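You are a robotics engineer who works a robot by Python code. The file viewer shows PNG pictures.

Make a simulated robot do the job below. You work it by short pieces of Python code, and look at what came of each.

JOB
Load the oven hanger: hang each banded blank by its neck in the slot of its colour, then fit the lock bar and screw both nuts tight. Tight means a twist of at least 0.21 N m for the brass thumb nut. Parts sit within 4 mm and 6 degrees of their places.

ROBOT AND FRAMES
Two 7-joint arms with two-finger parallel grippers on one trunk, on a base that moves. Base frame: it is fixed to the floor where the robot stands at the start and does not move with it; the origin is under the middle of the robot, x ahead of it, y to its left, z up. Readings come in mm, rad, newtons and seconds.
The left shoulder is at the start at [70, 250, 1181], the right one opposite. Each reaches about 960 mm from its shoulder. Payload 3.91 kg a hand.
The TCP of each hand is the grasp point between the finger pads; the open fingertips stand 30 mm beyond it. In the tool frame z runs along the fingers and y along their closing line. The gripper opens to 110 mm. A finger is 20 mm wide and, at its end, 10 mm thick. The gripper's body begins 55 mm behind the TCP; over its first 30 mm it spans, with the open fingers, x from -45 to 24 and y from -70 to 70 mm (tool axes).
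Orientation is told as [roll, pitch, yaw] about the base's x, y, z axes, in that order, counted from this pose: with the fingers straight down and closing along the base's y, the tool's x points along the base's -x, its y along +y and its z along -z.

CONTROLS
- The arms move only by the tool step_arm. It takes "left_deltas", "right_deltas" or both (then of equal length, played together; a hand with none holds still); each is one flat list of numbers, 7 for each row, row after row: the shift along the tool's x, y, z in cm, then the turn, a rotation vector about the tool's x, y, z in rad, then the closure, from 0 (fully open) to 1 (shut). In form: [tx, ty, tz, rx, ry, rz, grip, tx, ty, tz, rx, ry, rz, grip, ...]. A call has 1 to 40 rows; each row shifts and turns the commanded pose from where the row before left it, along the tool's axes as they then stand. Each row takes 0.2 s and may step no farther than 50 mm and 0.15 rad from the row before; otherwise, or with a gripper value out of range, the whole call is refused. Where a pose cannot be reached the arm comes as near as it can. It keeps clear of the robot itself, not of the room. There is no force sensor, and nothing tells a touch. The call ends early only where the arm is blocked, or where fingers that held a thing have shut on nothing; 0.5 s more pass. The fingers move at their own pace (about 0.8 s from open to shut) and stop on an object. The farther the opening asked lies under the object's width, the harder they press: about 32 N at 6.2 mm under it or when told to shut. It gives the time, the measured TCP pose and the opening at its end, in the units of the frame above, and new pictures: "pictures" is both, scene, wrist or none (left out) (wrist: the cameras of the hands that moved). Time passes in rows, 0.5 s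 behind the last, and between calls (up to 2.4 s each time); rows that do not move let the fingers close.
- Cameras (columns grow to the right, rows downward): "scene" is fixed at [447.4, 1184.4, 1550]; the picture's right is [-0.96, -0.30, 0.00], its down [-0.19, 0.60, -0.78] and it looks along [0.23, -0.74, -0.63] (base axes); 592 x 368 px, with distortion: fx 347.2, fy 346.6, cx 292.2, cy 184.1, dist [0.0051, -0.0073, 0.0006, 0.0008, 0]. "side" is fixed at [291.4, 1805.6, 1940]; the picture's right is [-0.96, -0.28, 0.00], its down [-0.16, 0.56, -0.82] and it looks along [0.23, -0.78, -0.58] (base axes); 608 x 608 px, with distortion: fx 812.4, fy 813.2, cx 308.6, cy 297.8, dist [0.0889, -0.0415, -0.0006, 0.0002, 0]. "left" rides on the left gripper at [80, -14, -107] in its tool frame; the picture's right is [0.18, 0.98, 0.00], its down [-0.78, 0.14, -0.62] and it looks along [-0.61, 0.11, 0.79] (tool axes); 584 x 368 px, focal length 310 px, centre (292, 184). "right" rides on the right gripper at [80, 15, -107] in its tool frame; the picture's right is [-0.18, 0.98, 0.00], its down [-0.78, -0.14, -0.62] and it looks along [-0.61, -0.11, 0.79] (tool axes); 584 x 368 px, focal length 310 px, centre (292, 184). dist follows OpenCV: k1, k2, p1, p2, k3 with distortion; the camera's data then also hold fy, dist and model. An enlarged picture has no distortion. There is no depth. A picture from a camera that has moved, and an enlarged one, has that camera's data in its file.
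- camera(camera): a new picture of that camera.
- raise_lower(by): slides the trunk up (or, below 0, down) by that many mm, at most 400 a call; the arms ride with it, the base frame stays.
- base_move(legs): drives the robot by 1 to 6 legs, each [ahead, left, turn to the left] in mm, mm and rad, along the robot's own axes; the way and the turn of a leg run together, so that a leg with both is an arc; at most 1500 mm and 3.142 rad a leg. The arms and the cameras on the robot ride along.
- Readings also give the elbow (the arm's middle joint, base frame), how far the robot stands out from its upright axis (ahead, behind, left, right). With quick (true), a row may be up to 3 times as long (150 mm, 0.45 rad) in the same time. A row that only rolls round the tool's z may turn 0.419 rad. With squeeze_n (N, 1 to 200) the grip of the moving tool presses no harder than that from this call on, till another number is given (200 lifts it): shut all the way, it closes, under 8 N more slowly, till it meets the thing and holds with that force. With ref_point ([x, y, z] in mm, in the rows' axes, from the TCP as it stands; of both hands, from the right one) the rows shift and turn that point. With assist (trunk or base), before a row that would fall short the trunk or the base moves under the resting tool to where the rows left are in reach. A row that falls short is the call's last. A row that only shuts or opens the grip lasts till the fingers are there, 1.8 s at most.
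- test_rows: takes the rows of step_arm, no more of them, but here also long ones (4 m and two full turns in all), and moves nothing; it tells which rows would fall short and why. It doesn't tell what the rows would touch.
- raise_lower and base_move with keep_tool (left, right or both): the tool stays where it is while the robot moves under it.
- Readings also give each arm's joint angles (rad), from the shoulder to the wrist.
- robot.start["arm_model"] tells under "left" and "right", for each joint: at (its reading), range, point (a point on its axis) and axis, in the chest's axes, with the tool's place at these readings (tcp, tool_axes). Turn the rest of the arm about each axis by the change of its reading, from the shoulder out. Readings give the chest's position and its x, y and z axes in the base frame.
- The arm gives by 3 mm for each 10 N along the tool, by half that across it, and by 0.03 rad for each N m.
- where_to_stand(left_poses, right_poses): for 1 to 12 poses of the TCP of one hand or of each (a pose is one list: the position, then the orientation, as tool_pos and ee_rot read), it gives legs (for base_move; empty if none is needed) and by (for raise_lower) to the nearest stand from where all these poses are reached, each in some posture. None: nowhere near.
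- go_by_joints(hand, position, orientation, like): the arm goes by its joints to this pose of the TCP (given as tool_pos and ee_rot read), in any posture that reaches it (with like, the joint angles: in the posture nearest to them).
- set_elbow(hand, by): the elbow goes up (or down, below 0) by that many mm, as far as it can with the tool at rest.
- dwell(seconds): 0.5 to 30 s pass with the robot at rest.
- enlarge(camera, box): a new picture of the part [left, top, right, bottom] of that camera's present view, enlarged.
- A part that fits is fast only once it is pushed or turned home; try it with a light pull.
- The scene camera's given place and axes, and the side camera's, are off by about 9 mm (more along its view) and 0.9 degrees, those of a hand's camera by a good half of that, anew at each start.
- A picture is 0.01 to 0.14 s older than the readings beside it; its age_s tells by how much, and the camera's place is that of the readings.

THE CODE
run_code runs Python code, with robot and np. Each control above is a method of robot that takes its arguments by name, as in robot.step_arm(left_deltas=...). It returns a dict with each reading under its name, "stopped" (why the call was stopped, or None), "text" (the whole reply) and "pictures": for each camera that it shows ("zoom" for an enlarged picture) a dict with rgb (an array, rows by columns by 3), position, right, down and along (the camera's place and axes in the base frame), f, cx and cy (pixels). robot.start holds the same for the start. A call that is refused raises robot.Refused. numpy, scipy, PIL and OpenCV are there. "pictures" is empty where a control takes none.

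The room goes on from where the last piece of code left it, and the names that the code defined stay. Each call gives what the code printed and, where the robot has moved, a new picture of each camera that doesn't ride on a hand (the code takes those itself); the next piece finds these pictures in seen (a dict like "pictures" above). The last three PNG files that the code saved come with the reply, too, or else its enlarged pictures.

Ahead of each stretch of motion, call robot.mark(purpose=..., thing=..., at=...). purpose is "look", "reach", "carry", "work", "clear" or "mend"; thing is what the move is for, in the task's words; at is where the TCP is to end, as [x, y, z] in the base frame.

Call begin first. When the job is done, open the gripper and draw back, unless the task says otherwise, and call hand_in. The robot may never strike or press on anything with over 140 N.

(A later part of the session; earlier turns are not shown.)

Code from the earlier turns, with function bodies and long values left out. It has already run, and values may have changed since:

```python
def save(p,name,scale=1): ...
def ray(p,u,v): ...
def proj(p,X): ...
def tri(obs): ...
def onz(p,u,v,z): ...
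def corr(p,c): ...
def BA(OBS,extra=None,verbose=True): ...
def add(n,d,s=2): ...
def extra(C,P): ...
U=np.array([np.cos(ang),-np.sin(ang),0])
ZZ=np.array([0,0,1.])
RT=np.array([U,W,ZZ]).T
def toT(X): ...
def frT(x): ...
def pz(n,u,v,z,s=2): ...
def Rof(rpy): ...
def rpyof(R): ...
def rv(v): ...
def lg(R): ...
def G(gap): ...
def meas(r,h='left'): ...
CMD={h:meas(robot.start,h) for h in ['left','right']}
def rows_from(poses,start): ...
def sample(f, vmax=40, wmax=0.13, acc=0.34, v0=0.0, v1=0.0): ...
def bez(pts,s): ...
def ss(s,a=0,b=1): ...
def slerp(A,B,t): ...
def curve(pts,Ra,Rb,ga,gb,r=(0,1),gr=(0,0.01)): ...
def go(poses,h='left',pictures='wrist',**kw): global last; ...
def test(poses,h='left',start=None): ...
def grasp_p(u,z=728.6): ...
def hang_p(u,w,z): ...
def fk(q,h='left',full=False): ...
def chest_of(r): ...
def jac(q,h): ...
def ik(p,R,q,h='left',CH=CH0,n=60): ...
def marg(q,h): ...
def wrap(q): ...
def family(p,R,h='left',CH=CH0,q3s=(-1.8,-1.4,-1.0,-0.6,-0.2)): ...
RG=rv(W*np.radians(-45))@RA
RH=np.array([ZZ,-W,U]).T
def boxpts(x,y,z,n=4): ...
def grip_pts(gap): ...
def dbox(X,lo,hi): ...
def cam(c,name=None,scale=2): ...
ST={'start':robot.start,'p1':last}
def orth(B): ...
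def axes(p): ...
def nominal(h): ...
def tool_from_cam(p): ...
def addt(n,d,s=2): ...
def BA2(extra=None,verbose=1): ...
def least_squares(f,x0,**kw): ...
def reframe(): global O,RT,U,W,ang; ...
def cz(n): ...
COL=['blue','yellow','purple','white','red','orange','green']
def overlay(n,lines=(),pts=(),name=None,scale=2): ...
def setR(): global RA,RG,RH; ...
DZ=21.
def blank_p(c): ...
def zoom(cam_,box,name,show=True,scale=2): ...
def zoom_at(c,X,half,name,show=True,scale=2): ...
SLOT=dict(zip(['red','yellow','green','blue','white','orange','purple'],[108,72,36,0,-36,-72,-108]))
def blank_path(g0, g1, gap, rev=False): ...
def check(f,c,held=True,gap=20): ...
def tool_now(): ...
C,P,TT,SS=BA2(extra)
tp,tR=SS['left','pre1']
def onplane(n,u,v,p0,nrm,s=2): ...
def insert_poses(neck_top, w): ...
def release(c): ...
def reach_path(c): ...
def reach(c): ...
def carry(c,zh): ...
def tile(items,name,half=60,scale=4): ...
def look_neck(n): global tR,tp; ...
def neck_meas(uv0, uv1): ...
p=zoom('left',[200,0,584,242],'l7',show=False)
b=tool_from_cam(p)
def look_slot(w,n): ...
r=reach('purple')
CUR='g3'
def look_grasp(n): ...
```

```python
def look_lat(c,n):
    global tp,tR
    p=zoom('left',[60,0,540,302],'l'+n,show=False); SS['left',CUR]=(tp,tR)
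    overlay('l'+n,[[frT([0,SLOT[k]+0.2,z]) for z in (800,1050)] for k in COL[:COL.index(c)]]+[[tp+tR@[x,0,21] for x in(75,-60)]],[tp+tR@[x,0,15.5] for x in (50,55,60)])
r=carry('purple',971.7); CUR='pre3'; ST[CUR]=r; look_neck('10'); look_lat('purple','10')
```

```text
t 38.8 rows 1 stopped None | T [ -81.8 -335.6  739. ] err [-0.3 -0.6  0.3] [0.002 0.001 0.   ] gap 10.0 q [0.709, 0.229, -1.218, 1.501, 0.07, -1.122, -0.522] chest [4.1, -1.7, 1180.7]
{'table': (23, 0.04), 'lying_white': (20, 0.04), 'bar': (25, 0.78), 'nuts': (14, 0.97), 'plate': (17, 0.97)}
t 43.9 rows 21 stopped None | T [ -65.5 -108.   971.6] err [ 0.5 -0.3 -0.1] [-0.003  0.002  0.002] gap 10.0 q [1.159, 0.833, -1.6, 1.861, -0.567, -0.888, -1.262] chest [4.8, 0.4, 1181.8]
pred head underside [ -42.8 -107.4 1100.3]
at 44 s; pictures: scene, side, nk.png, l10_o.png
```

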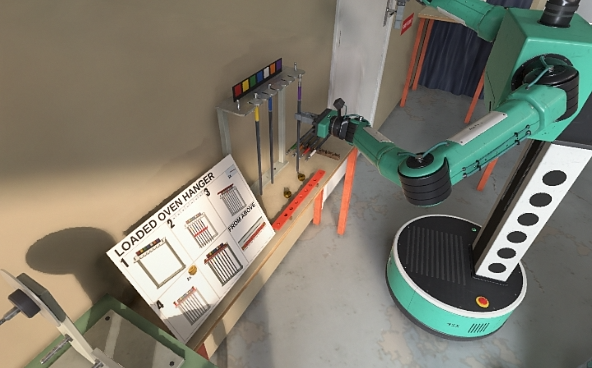

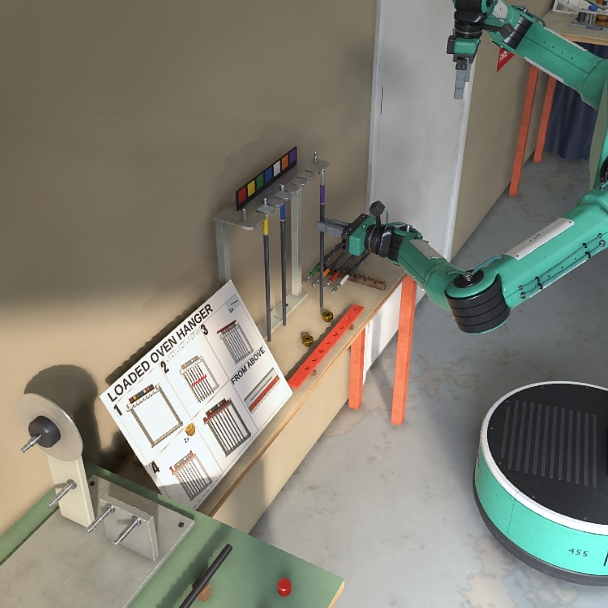

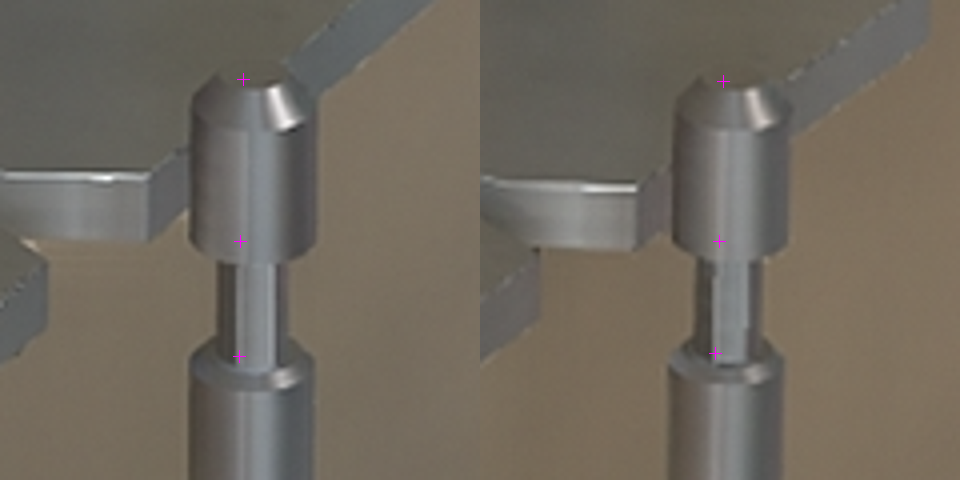

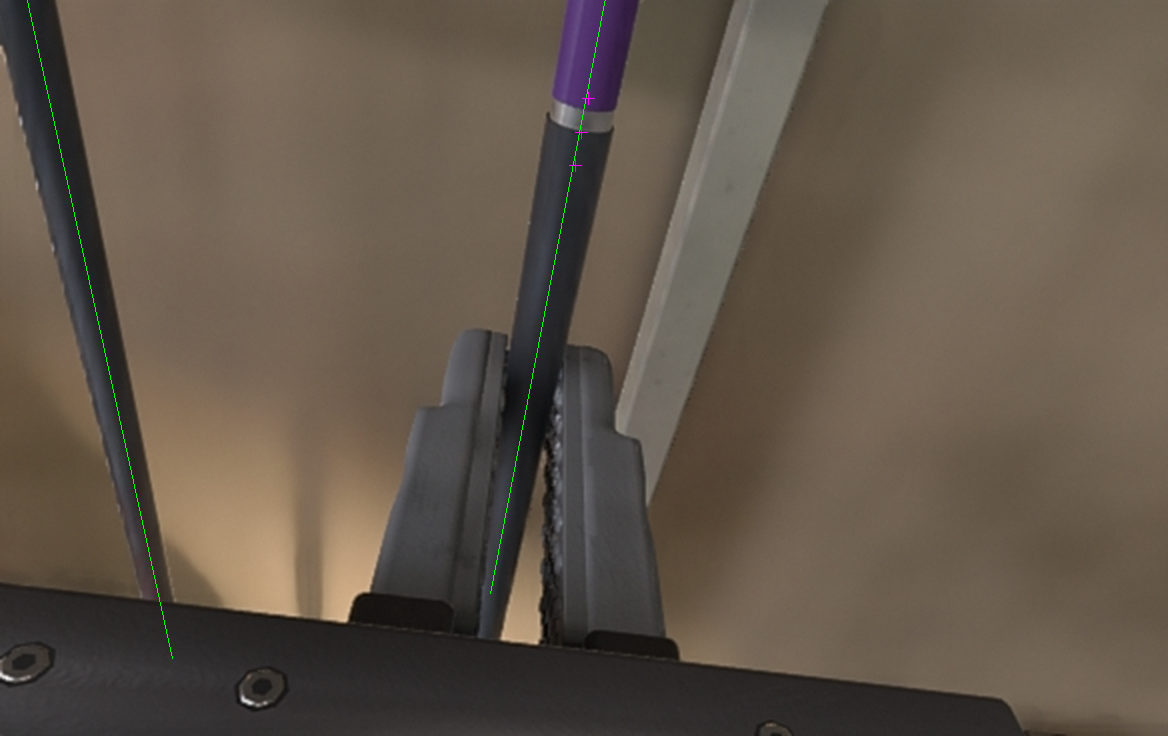

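```python
nt=neck_meas((257,75),(736,76))
r=go(insert_poses(nt+[0.1,-0.2,-0.1],SLOT['purple']),pictures='none'); CUR='in3'; ST[CUR]=r
look_slot(-108,'11')
```

```text
[[ -44.1 -107.4 1101. ]
 [ -44.  -107.4 1101.1]]
t 46.0 rows 9 stopped None | T [ -22.1 -107.9  969.8] err [ 0.  -0.   0.1] [-0.005 -0.     0.004] gap 10.0 q [1.189, 0.756, -1.599, 1.721, -0.56, -0.827, -1.236] chest [6.5, 1.2, 1179.2]
at 46 s; pictures: scene, side, sl.png
```

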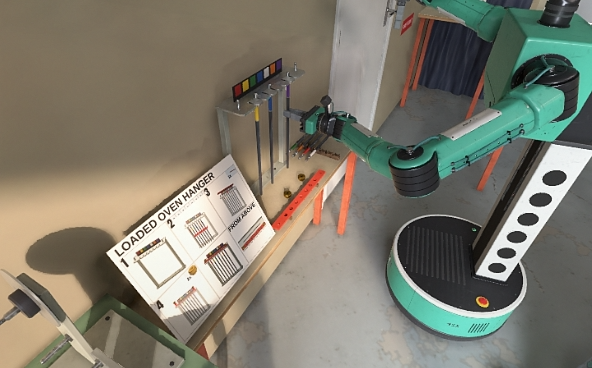

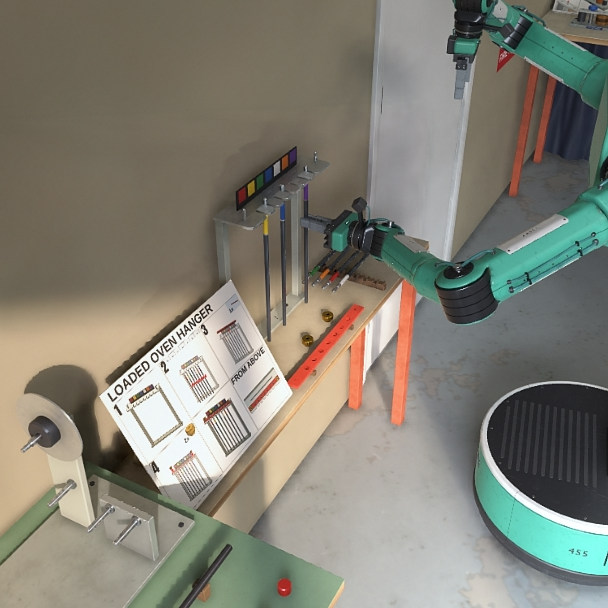

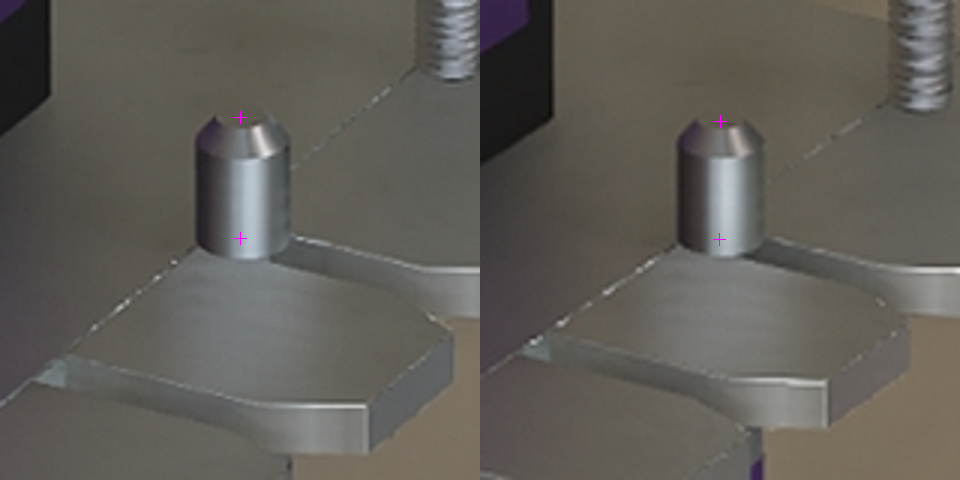

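```python
release('purple')
r=reach('white'); CUR='g4'; ST[CUR]=r
look_grasp('12')
```

```text
t 48.0 rows 4 stopped None | T [ -62.8 -107.2  970.9] err [-0.8  0.8  1.2] [-0.003  0.001  0.004] gap 20.0 q [1.161, 0.827, -1.6, 1.848, -0.567, -0.883, -1.258] chest [6.1, 1.2, 1179.2]
white {'table': (5, 0.97), 'lying_red': (11, 0.97)}
t 53.0 rows 21 stopped None | T [ -51.8 -335.3  739.5] err [-0.1 -0.6  0.8] [-0.001  0.     0.002] gap 20.0 q [0.714, 0.175, -1.159, 1.398, 0.08, -1.075, -0.586] chest [3.0, -0.6, 1182.2]
at 53 s; pictures: scene, side, l12_o.png
```

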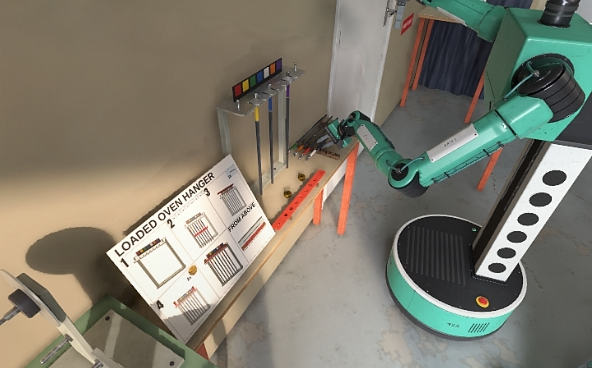

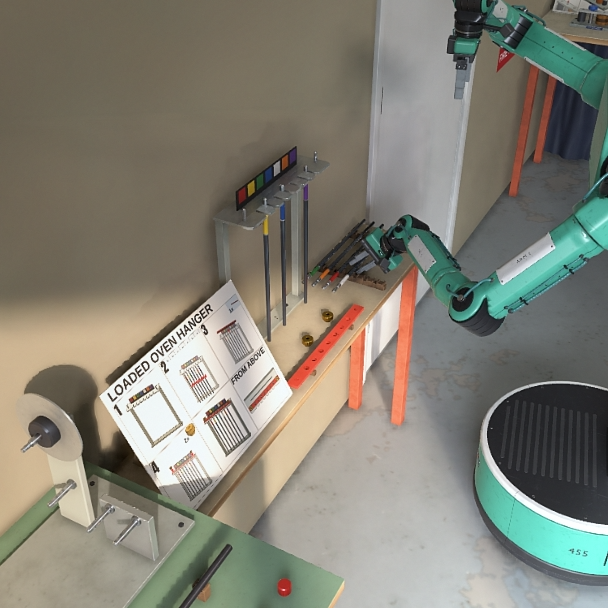

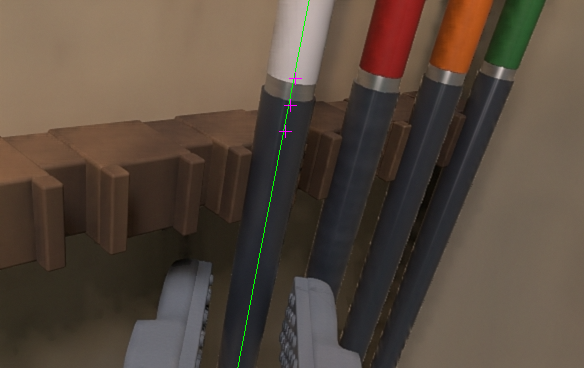

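```python
r=carry('white',971.4); CUR='pre4'; ST[CUR]=r; look_neck('13'); look_lat('white','13')
```

```text
t 53.6 rows 1 stopped None | T [ -51.5 -335.   739.2] err [ 0.1 -0.3  0.5] [-0.002  0.001  0.002] gap 10.0 q [0.716, 0.175, -1.159, 1.396, 0.084, -1.075, -0.588] chest [3.0, -0.6, 1182.2]
{'table': (23, 0.04), 'lying_red': (21, 0.04), 'bar': (25, 0.78), 'nuts': (13, 0.97), 'plate': (17, 0.97)}
t 58.8 rows 21 stopped None | T [-65.1 -35.  970.9] err [ 0.9  0.7 -0.5] [-0.007 -0.001 -0.   ] gap 10.0 q [1.068, 0.946, -1.464, 1.805, -0.641, -0.703, -1.208] chest [4.7, 1.6, 1181.1]
pred head underside [ -44.   -34.3 1099.6]
at 59 s; pictures: scene, side, nk.png, l13_o.png
```

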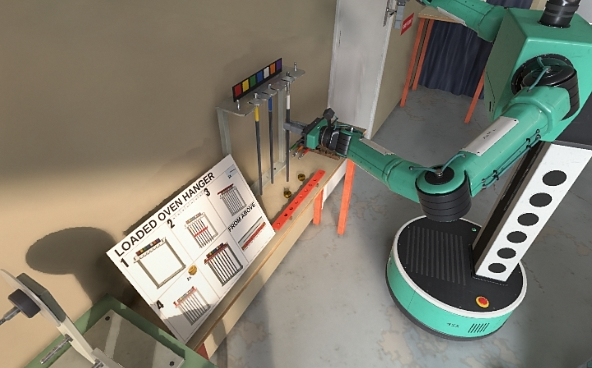

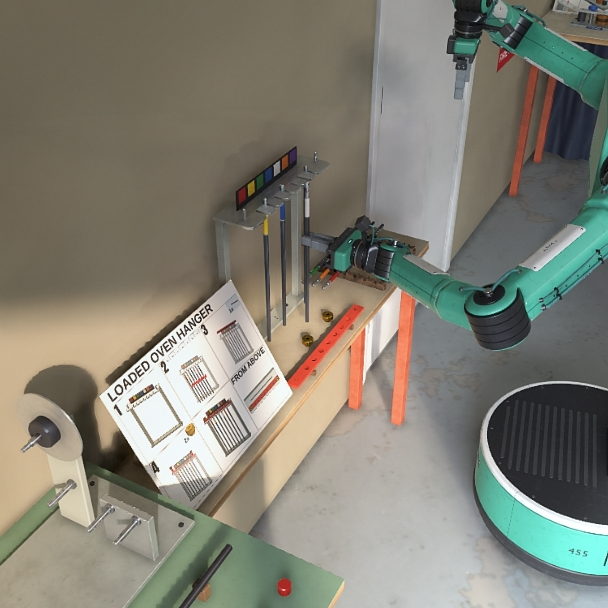

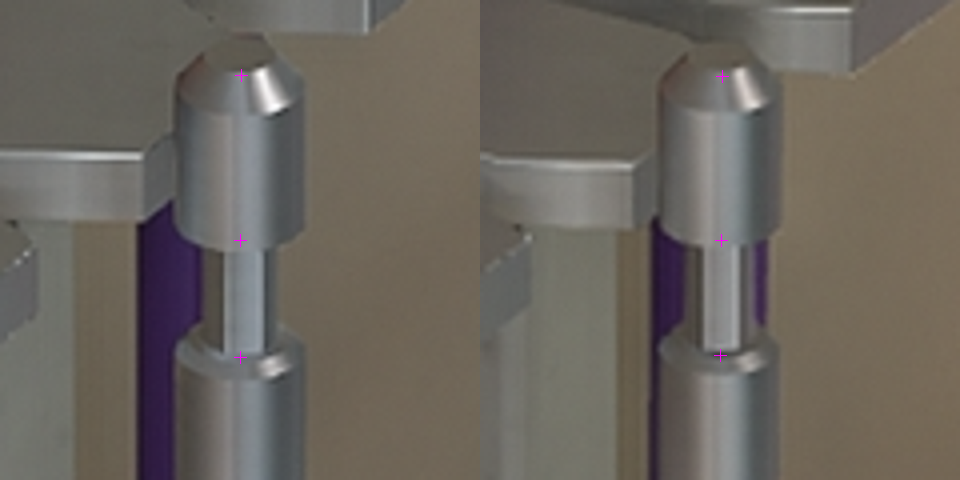

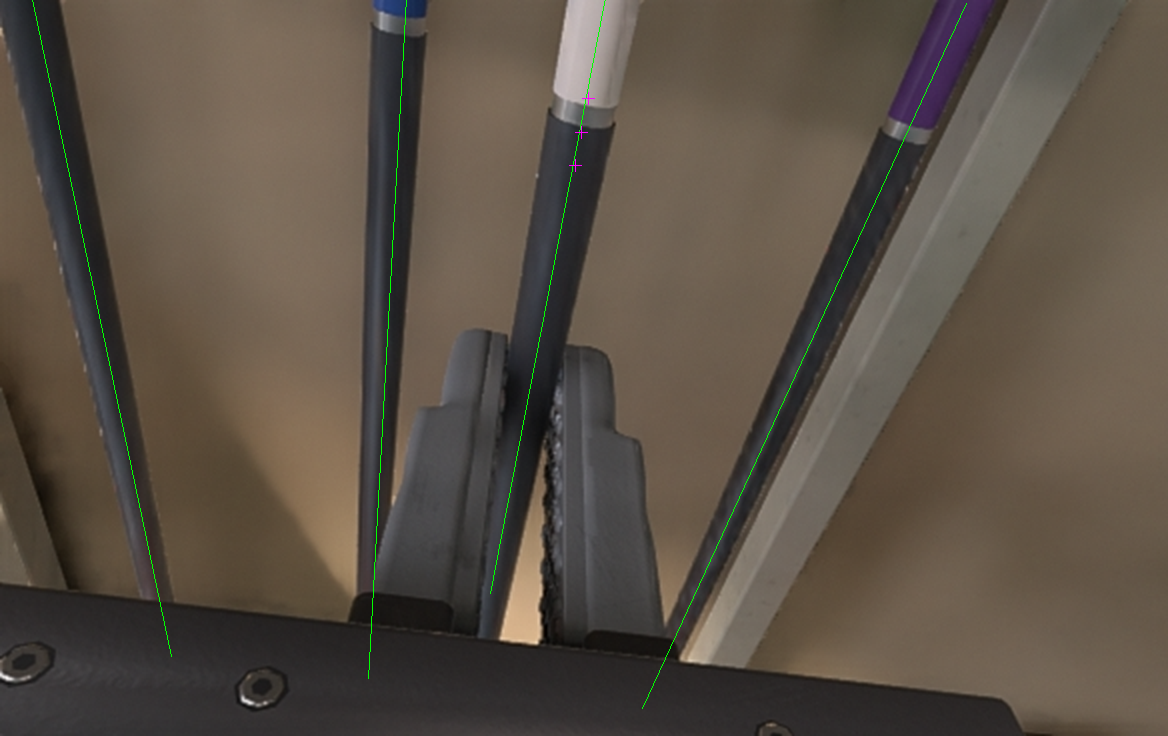

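```python
nt=neck_meas((239,57),(720,57))
LOS=np.array([-0.6,1,0.55])
r=go(insert_poses(nt-0.7*LOS,SLOT['white']),pictures='none'); CUR='in4'; ST[CUR]=r
look_slot(-36,'14')
```

```text
[[ -43.9  -34.2 1101.2]
 [ -43.8  -34.2 1101.2]]
t 60.9 rows 9 stopped None | T [-21.8 -35.9 970. ] err [0.7 0.7 0.5] [-0.     0.004  0.002] gap 10.0 q [1.096, 0.859, -1.454, 1.669, -0.625, -0.646, -1.215] chest [4.8, 1.6, 1181.1]
at 61 s; pictures: scene, side, sl.png
```

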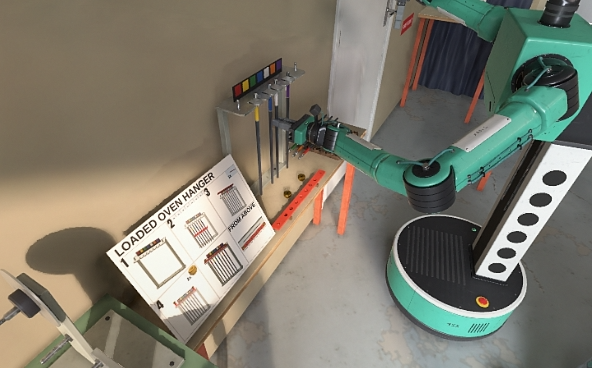

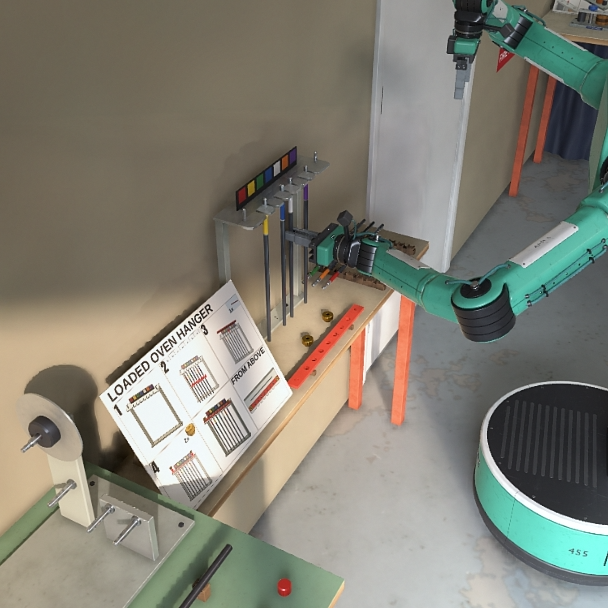

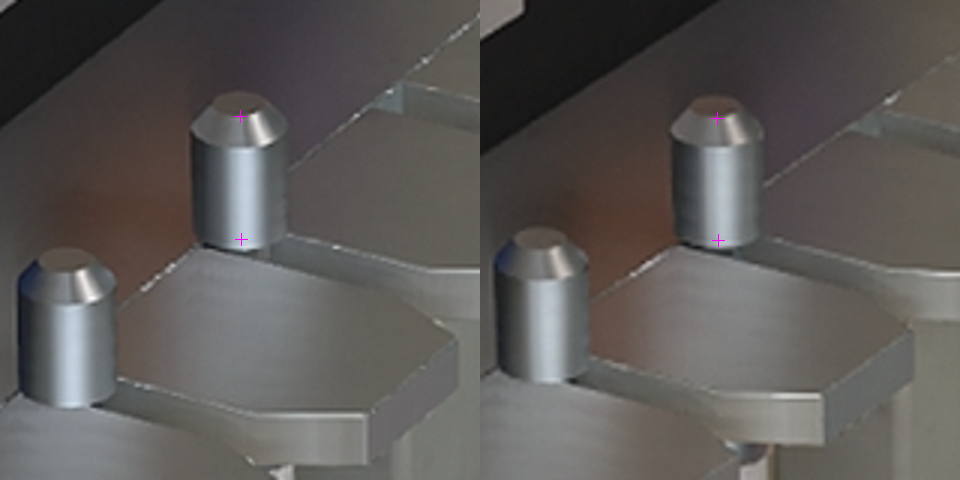

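```python
def release(c,adj=None):
    p0,R=CMD['left']; pre=[]
    if adj is not None: p0=p0+RT@np.array(adj,float); pre=[(p0,R,1.0)]
    robot.mark(purpose='clear',thing=c+' banded blank',at=(p0-U*40).tolist())
    return go(pre+[(p0,R,G(20))]+[(p0-U*d,R,G(20)) for d in (6,20,40)],pictures='none')
release('white',[0,0,-1.2])
r=reach('red'); CUR='g5'; ST[CUR]=r
look_grasp('15'); look_slot(-36,'15')
```

```text
t 62.6 rows 5 stopped None | T [-61.9 -36.  969.3] err [0.7 0.5 1. ] [-0.001  0.005  0.001] gap 20.0 q [1.058, 0.935, -1.45, 1.791, -0.634, -0.695, -1.225] chest [4.8, 1.4, 1181.1]
red {'table': (5, 0.97), 'lying_orange': (11, 0.97)}
t 68.1 rows 22 stopped None | T [ -20.5 -334.5  739.7] err [1.1 0.5 1. ] [ 0.003  0.    -0.002] gap 20.0 q [0.723, 0.112, -1.086, 1.283, 0.084, -1.028, -0.674] chest [5.6, -1.8, 1180.1]
at 68 s; pictures: scene, side, l15_o.png, sl.png
```

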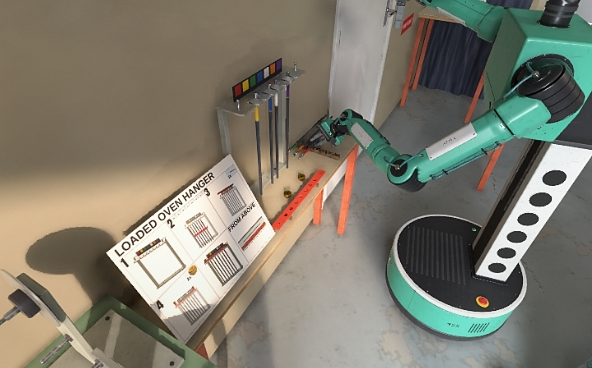

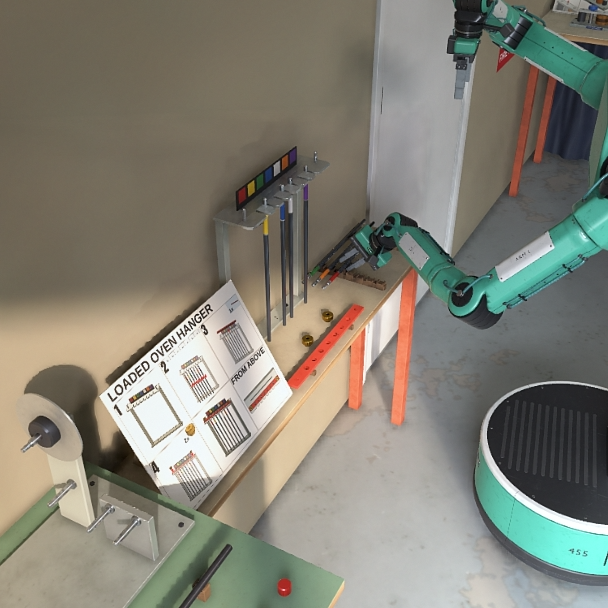

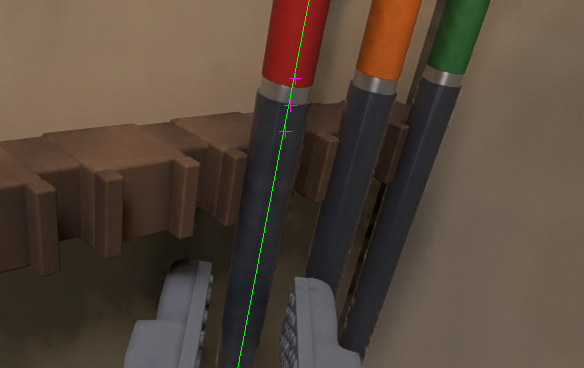

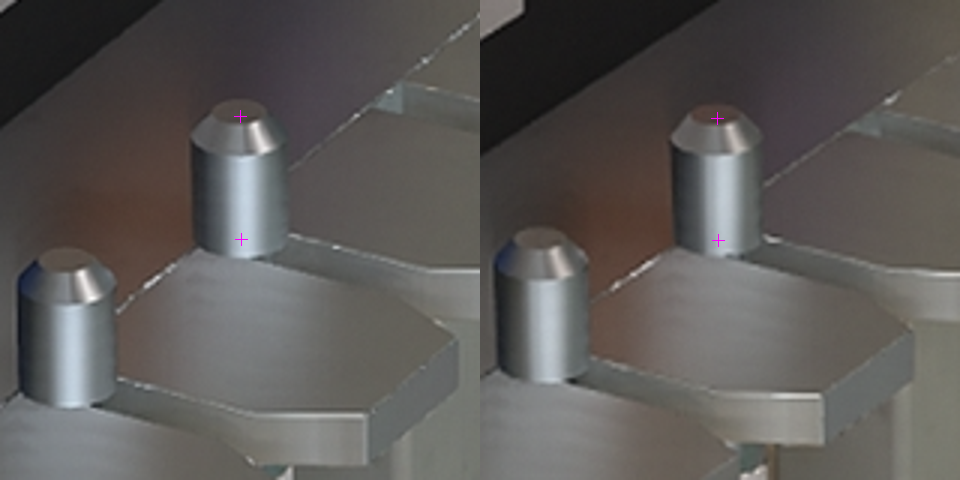

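```python
p0,R=CMD['left']; f=blank_path(toT(p0+R[:,2]*DZ),np.array([-45,108,971.4]),1.0); ps=sample(f)
t=robot.test_rows(left_deltas=rows_from(ps+[(ps[-1][0]+U*45,RH,1.0)],CMD['left']))['text']; print(t)
if 'every row' in t:
    r=carry('red',971.4); CUR='pre5'; ST[CUR]=r; look_neck('16'); look_lat('red','16')
```

```text
every row is in reach
t 68.6 rows 1 stopped None | T [ -21.  -334.6  739.2] err [0.6 0.4 0.5] [ 0.001  0.002 -0.001] gap 9.6 q [0.721, 0.112, -1.086, 1.285, 0.086, -1.028, -0.674] chest [5.7, -1.8, 1180.1]
{'table': (23, 0.04), 'lying_orange': (21, 0.04), 'bar': (25, 0.78), 'plate': (17, 0.97)}
t 73.9 rows 21 stopped None | T [-65.1 107.4 971.2] err [ 0.9 -0.9 -0.2] [-0.006 -0.001  0.004] gap 9.6 q [0.794, 1.047, -1.042, 1.597, -0.897, -0.309, -1.018] chest [3.8, 1.7, 1181.0]
pred head underside [ -43.7  108.3 1100. ]
at 74 s; pictures: scene, side, nk.png, l16_o.png
```

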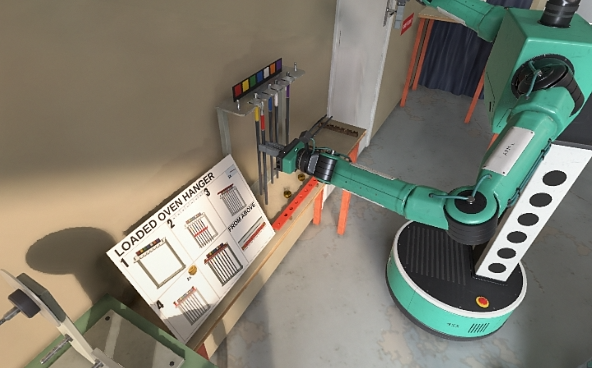

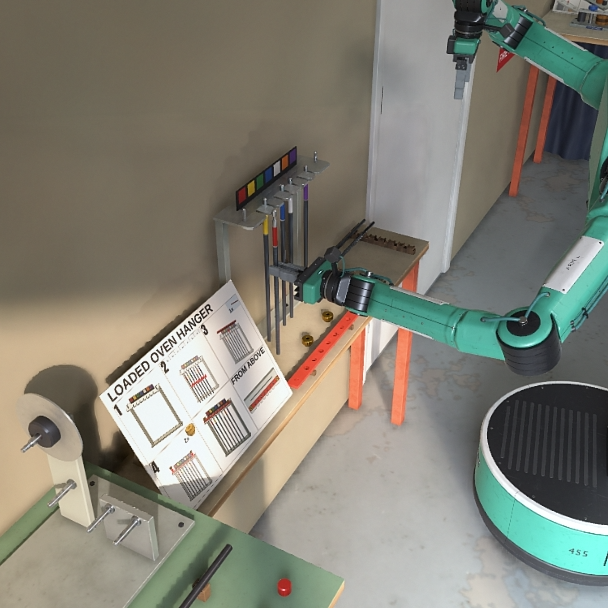

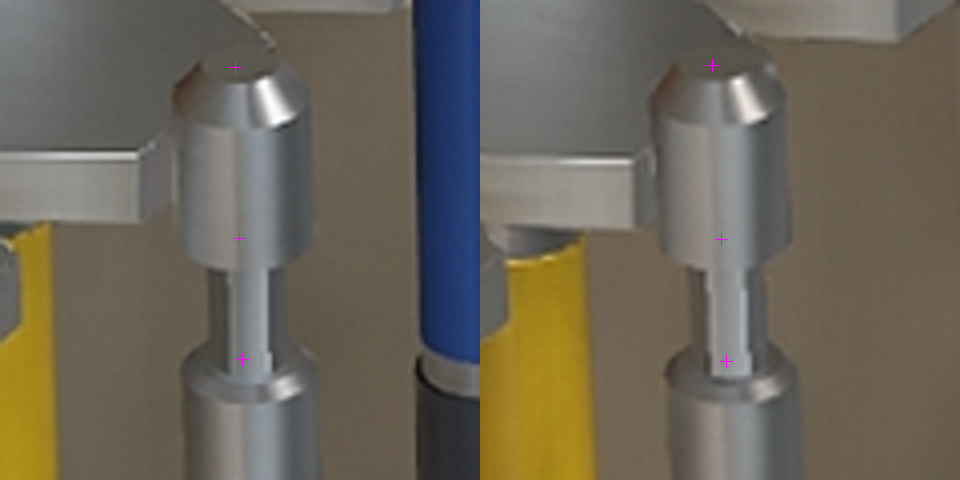

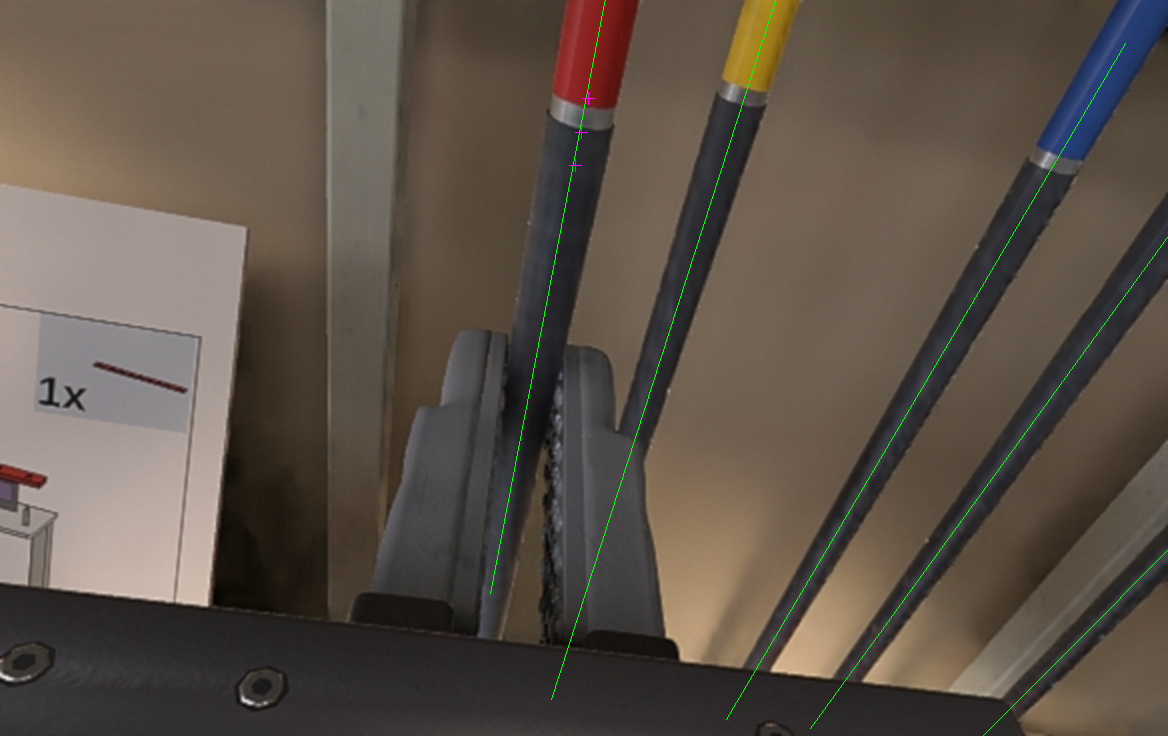

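```python
nt=neck_meas((240,66),(716,63))
r=go(insert_poses(nt-0.1*LOS,SLOT['red']),pictures='none'); CUR='in5'; ST[CUR]=r
look_slot(108,'17')
```

```text
[[ -44.1  108.4 1100.2]
 [ -44.   108.4 1100.3]]
t 76.0 rows 9 stopped None | T [-21.4 108.2 969.3] err [ 0.6  0.  -0.8] [-0.005 -0.001  0.003] gap 9.6 q [0.871, 0.946, -1.068, 1.456, -0.925, -0.258, -1.005] chest [4.0, 1.6, 1180.7]
at 76 s; pictures: scene, side, sl.png
```

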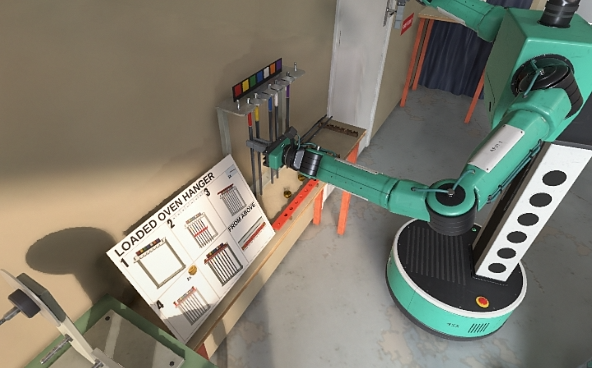

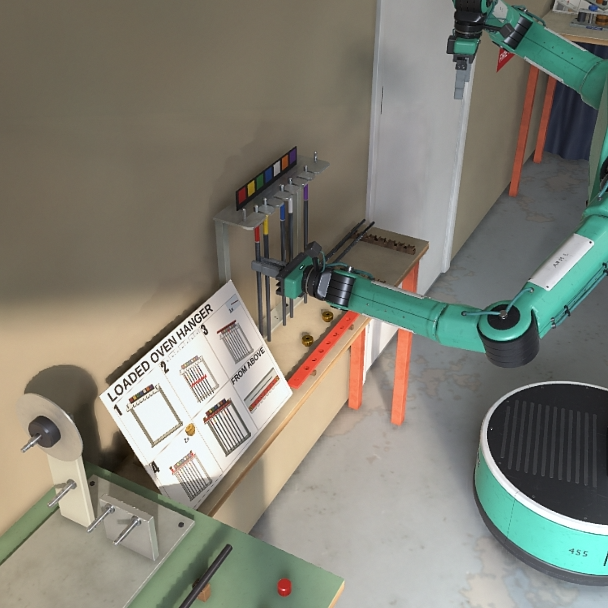

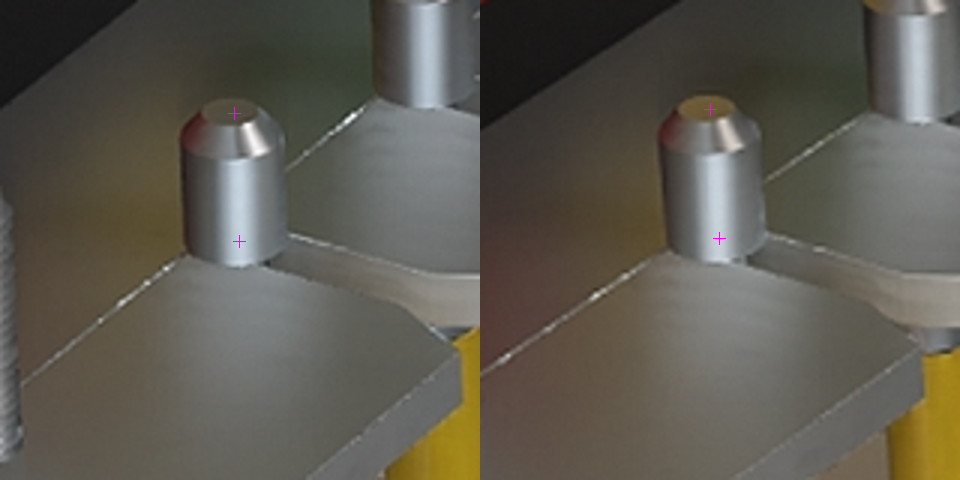

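```python
release('red')
r=reach('orange'); CUR='g6'; ST[CUR]=r
look_grasp('18')
```

```text
t 77.5 rows 4 stopped None | T [-61.4 109.4 968.4] err [ 0.6  1.2 -1.7] [-0.005  0.001 -0.   ] gap 19.8 q [0.812, 1.04, -1.061, 1.581, -0.908, -0.309, -1.0] chest [3.3, 1.6, 1180.7]
orange {'table': (5, 0.97), 'lying_green': (11, 0.97)}
t 83.1 rows 22 stopped None | T [  10.5 -334.2  738.9] err [1.8 1.2 0.2] [ 0.003 -0.002  0.001] gap 19.8 q [0.716, 0.03, -0.976, 1.154, 0.058, -0.97, -0.78] chest [5.1, -1.1, 1181.2]
at 83 s; pictures: scene, side, l18_o.png
```

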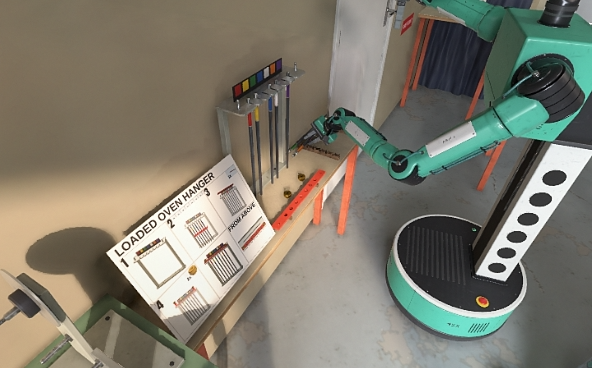

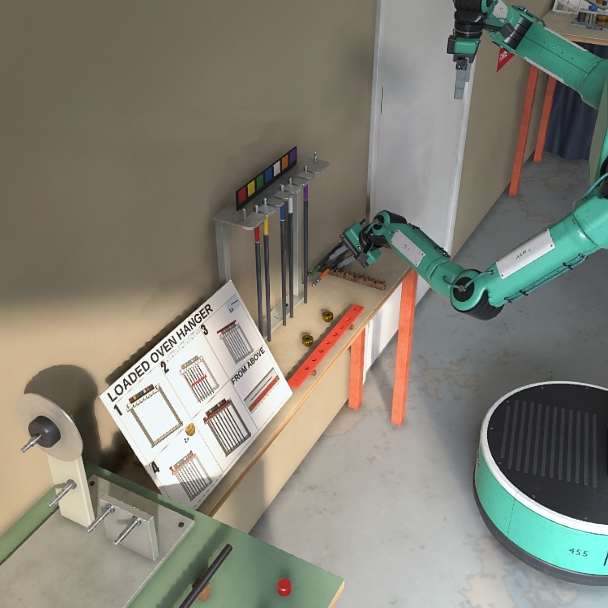

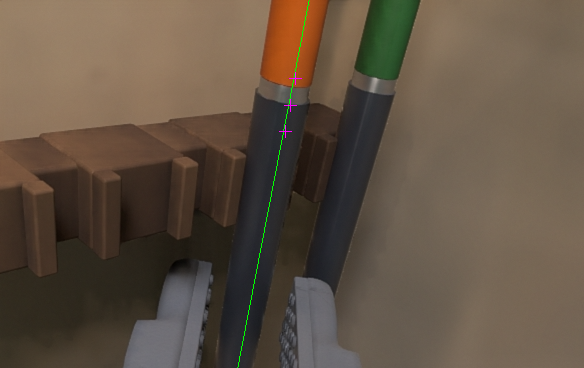

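```python
def blank_path(g0,g1,gap,rev=False):
    um=-125
    pts=[g0,g0+[0,0,70],np.array([um+30,g0[1]-10,860]),np.array([um,g0[1]+20,990]),np.array([um,g1[1]-20,1020]),np.array([um+25,g1[1],g1[2]]),g1]
    def f(s):
        R=slerp(RG,RH,ss(s,0.1,0.92)); return frT(bez(pts,s))-R[:,2]*DZ,R,gap
    return f
D={c:check(blank_path(toT(blank_p(c)+RG[:,2]*DZ),np.array([-45,SLOT[c],971.4]),1.0),c) for c in('orange','green')}; print(D)
if min(v[0] for v in D['orange'].values())>=10:
    r=carry('orange',971.6); CUR='pre6'; ST[CUR]=r; look_neck('19'); look_lat('orange','19')
```

```text
{'orange': {'table': (18, 0.04), 'lying_green': (18, 0.04), 'bar': (24, 0.8), 'nuts': (13, 0.97), 'plate': (19, 0.97)}, 'green': {'postR': (16, 0.04), 'wall': (11, 0.04), 'table': (18, 0.04), 'bar': (24, 0.8), 'nuts': (18, 0.97), 'plate': (19, 0.97)}}
t 83.7 rows 1 stopped None | T [  10.6 -335.1  738.2] err [ 1.9  0.3 -0.5] [ 0.002  0.    -0.001] gap 10.1 q [0.716, 0.03, -0.976, 1.154, 0.058, -0.97, -0.78] chest [5.3, -1.1, 1181.2]
{'table': (17, 0.04), 'lying_green': (17, 0.04), 'bar': (24, 0.8), 'nuts': (14, 0.97), 'plate': (19, 0.97)}
t 88.9 rows 21 stopped None | T [-64.8 -70.7 972. ] err [1.2 1.  0.4] [-0.003  0.001 -0.002] gap 10.1 q [0.963, 0.883, -1.335, 1.836, -0.583, -0.735, -1.365] chest [4.7, 1.5, 1182.3]
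pred head underside [ -43.5  -70.6 1100.7]
at 89 s; pictures: scene, side, nk.png, l19_o.png
```

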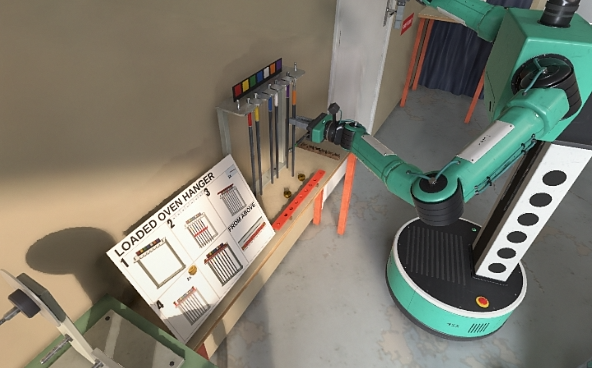

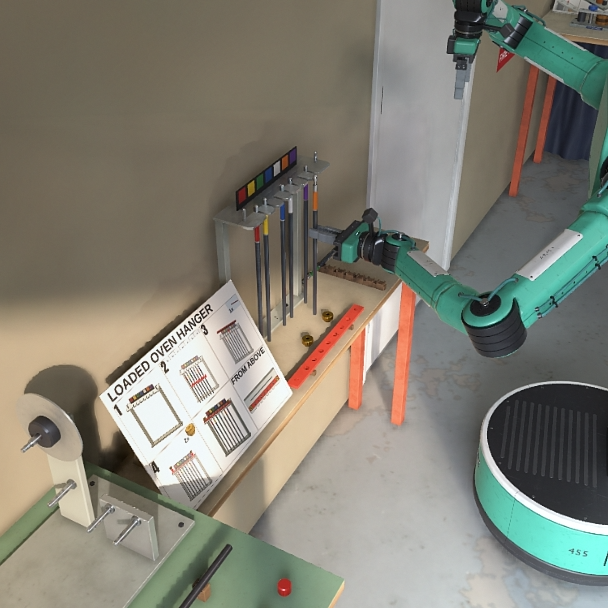

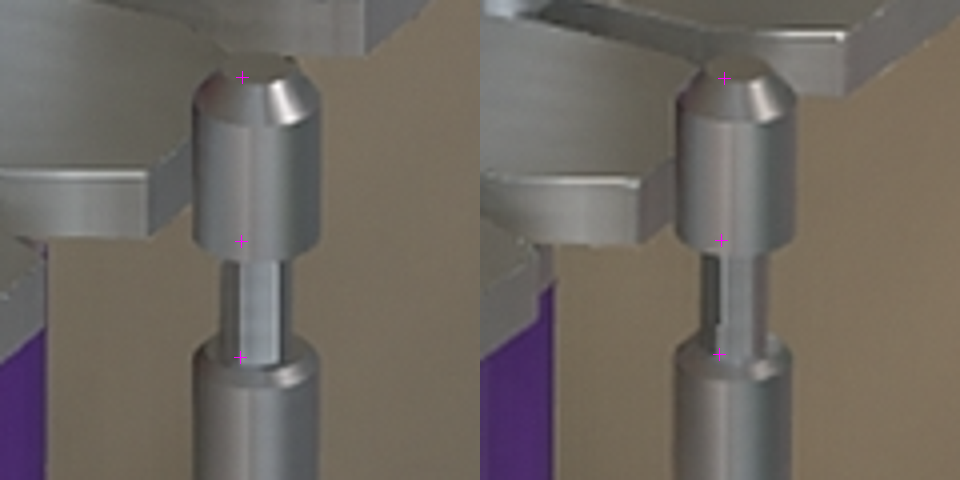

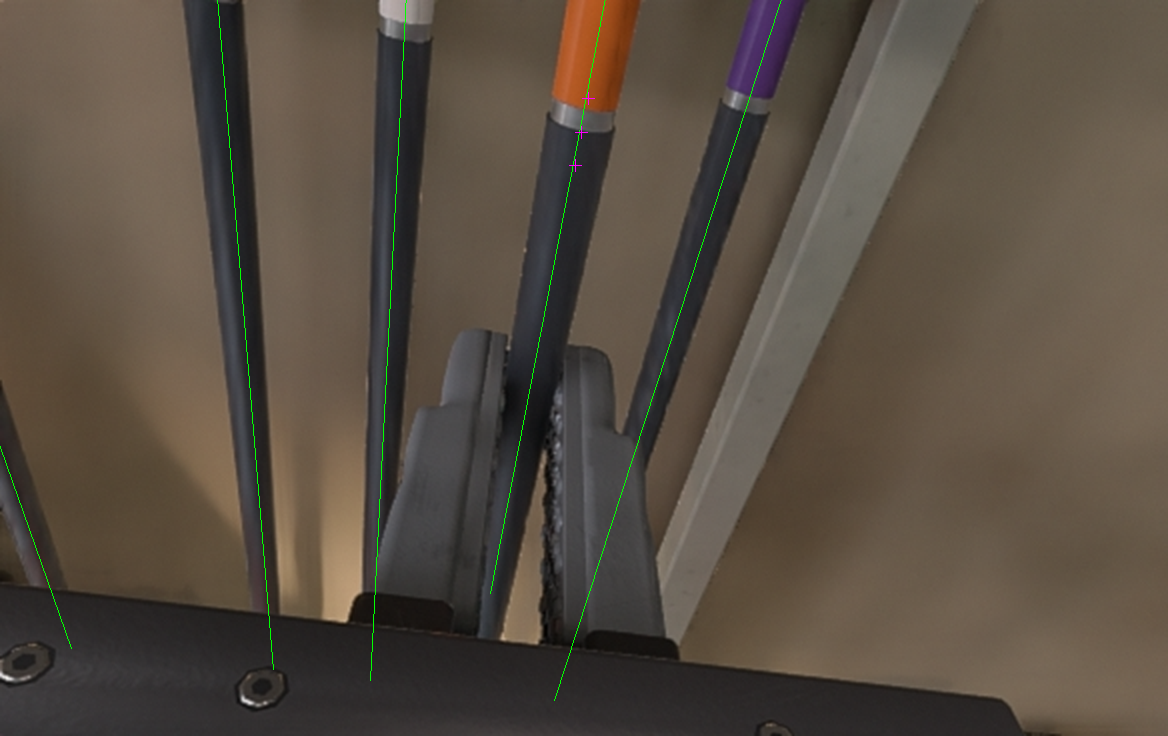

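```python
nt=neck_meas((258,68),(738,69))
r=go(insert_poses(nt-0.3*LOS,SLOT['orange']),pictures='none'); CUR='in6'; ST[CUR]=r
look_slot(-72,'20')
```

```text
[[ -44.8  -70.5 1101.8]
 [ -44.7  -70.5 1101.7]]
t 91.1 rows 9 stopped None | T [-21.7 -72.2 970. ] err [-0.3  0.5  1.1] [-0.003  0.001 -0.001] gap 10.1 q [0.997, 0.794, -1.325, 1.695, -0.576, -0.674, -1.365] chest [4.7, 1.3, 1182.3]
at 91 s; pictures: scene, side, sl.png
```

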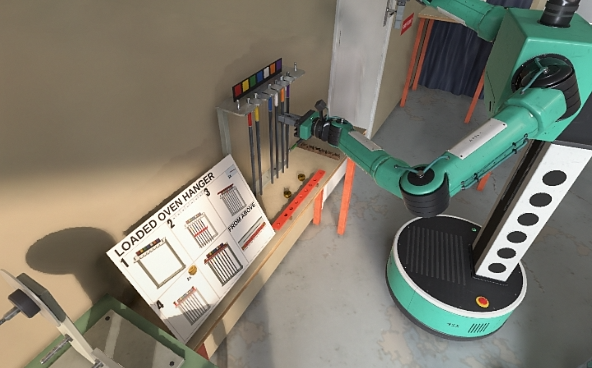

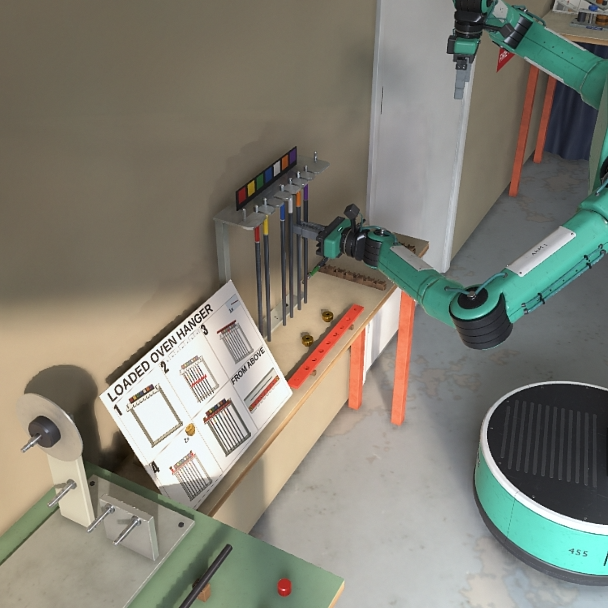

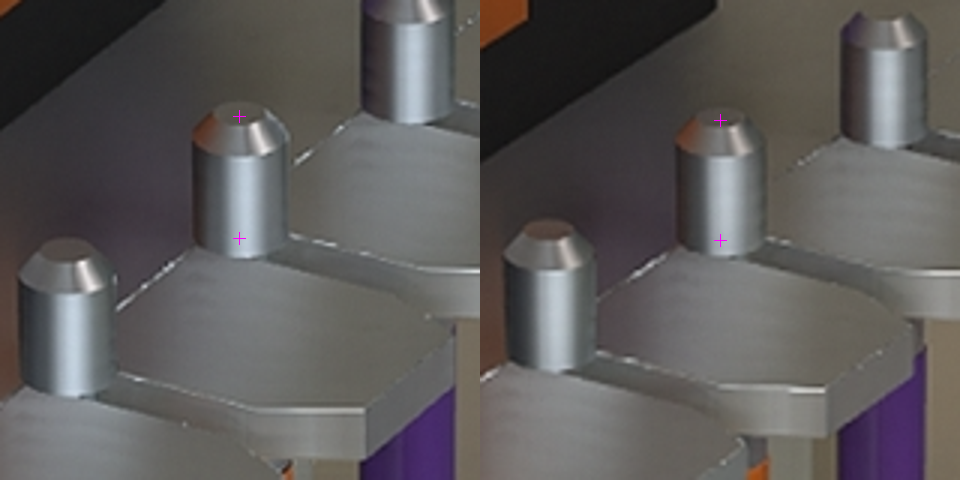

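```python
release('orange')
_bp=blank_p
def blank_p(c): return _bp(c)-U*1.0
r=reach('green'); CUR='g7'; ST[CUR]=r
look_grasp('21')
zoom_at('side',CMD['left'][0],60,'s21',scale=1)
```

```text
t 92.6 rows 4 stopped None | T [-60.7 -72.3 970.4] err [0.7 0.4 1.5] [-0.004  0.001 -0.001] gap 20.1 q [0.955, 0.867, -1.323, 1.819, -0.585, -0.726, -1.372] chest [4.3, 1.4, 1182.3]
green {'table': (5, 0.97), 'wall': (13, 0.97)}
t 97.7 rows 21 stopped None | T [  38.8 -334.   739.8] err [1.1 0.3 1.1] [ 0.002  0.    -0.002] gap 20.1 q [0.764, -0.021, -0.949, 1.019, 0.082, -0.909, -0.824] chest [5.2, -1.4, 1180.7]
at 98 s; pictures: scene, side, l21_o.png, s21.png
```

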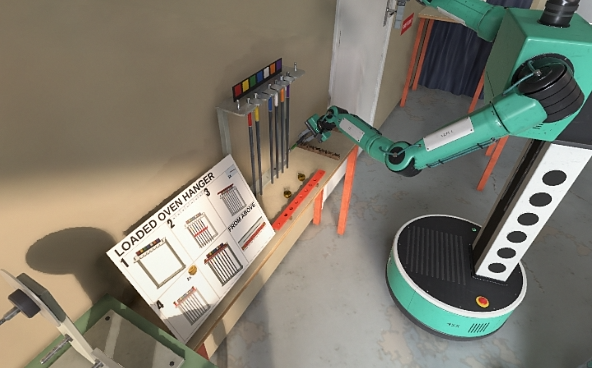

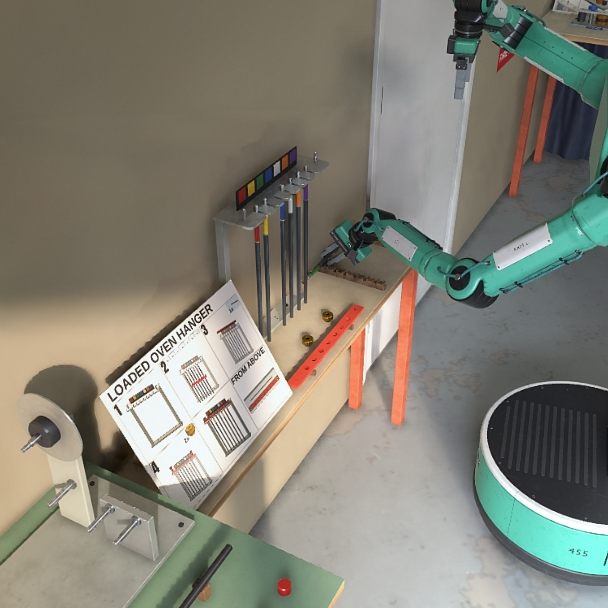

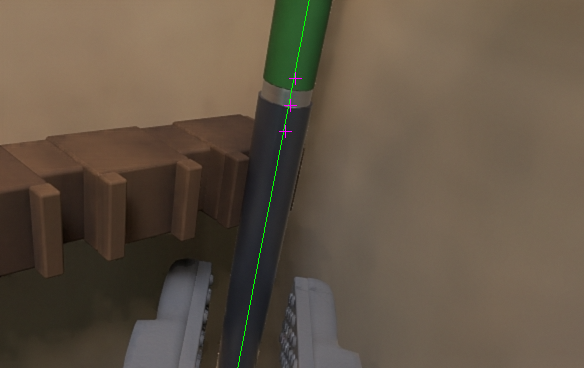

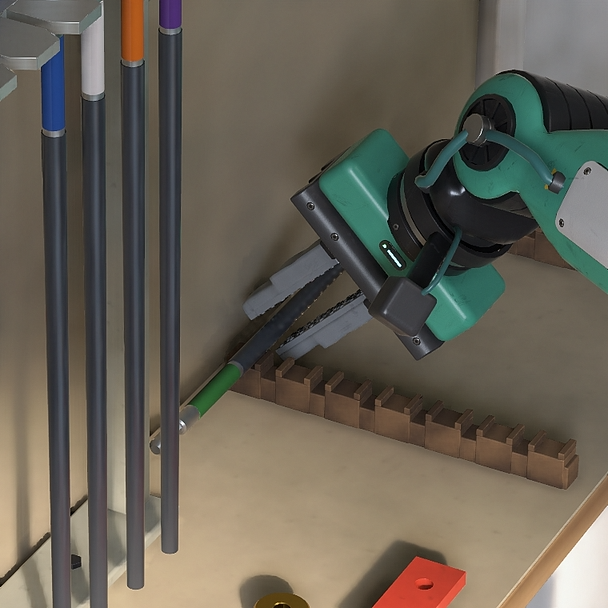

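```python
r=carry('green',972.0); CUR='pre7'; ST[CUR]=r; look_neck('22'); look_lat('green','22')
```

```text
t 98.3 rows 1 stopped None | T [  38.6 -334.   739.5] err [0.9 0.3 0.8] [ 0.002  0.    -0.002] gap 10.0 q [0.764, -0.021, -0.949, 1.019, 0.084, -0.911, -0.824] chest [5.2, -1.3, 1180.7]
{'postR': (16, 0.04), 'wall': (11, 0.04), 'table': (17, 0.04), 'bar': (24, 0.81), 'nuts': (19, 0.97), 'plate': (19, 0.97)}
t 103.6 rows 21 stopped None | T [-64.6  36.8 971.6] err [ 1.4  0.5 -0.4] [-0.004  0.001  0.003] gap 10.0 q [0.834, 0.997, -1.122, 1.716, -0.681, -0.464, -1.26] chest [4.4, 1.1, 1181.4]
pred head underside [ -42.4   37.4 1100.6]
at 104 s; pictures: scene, side, nk.png, l22_o.png
```

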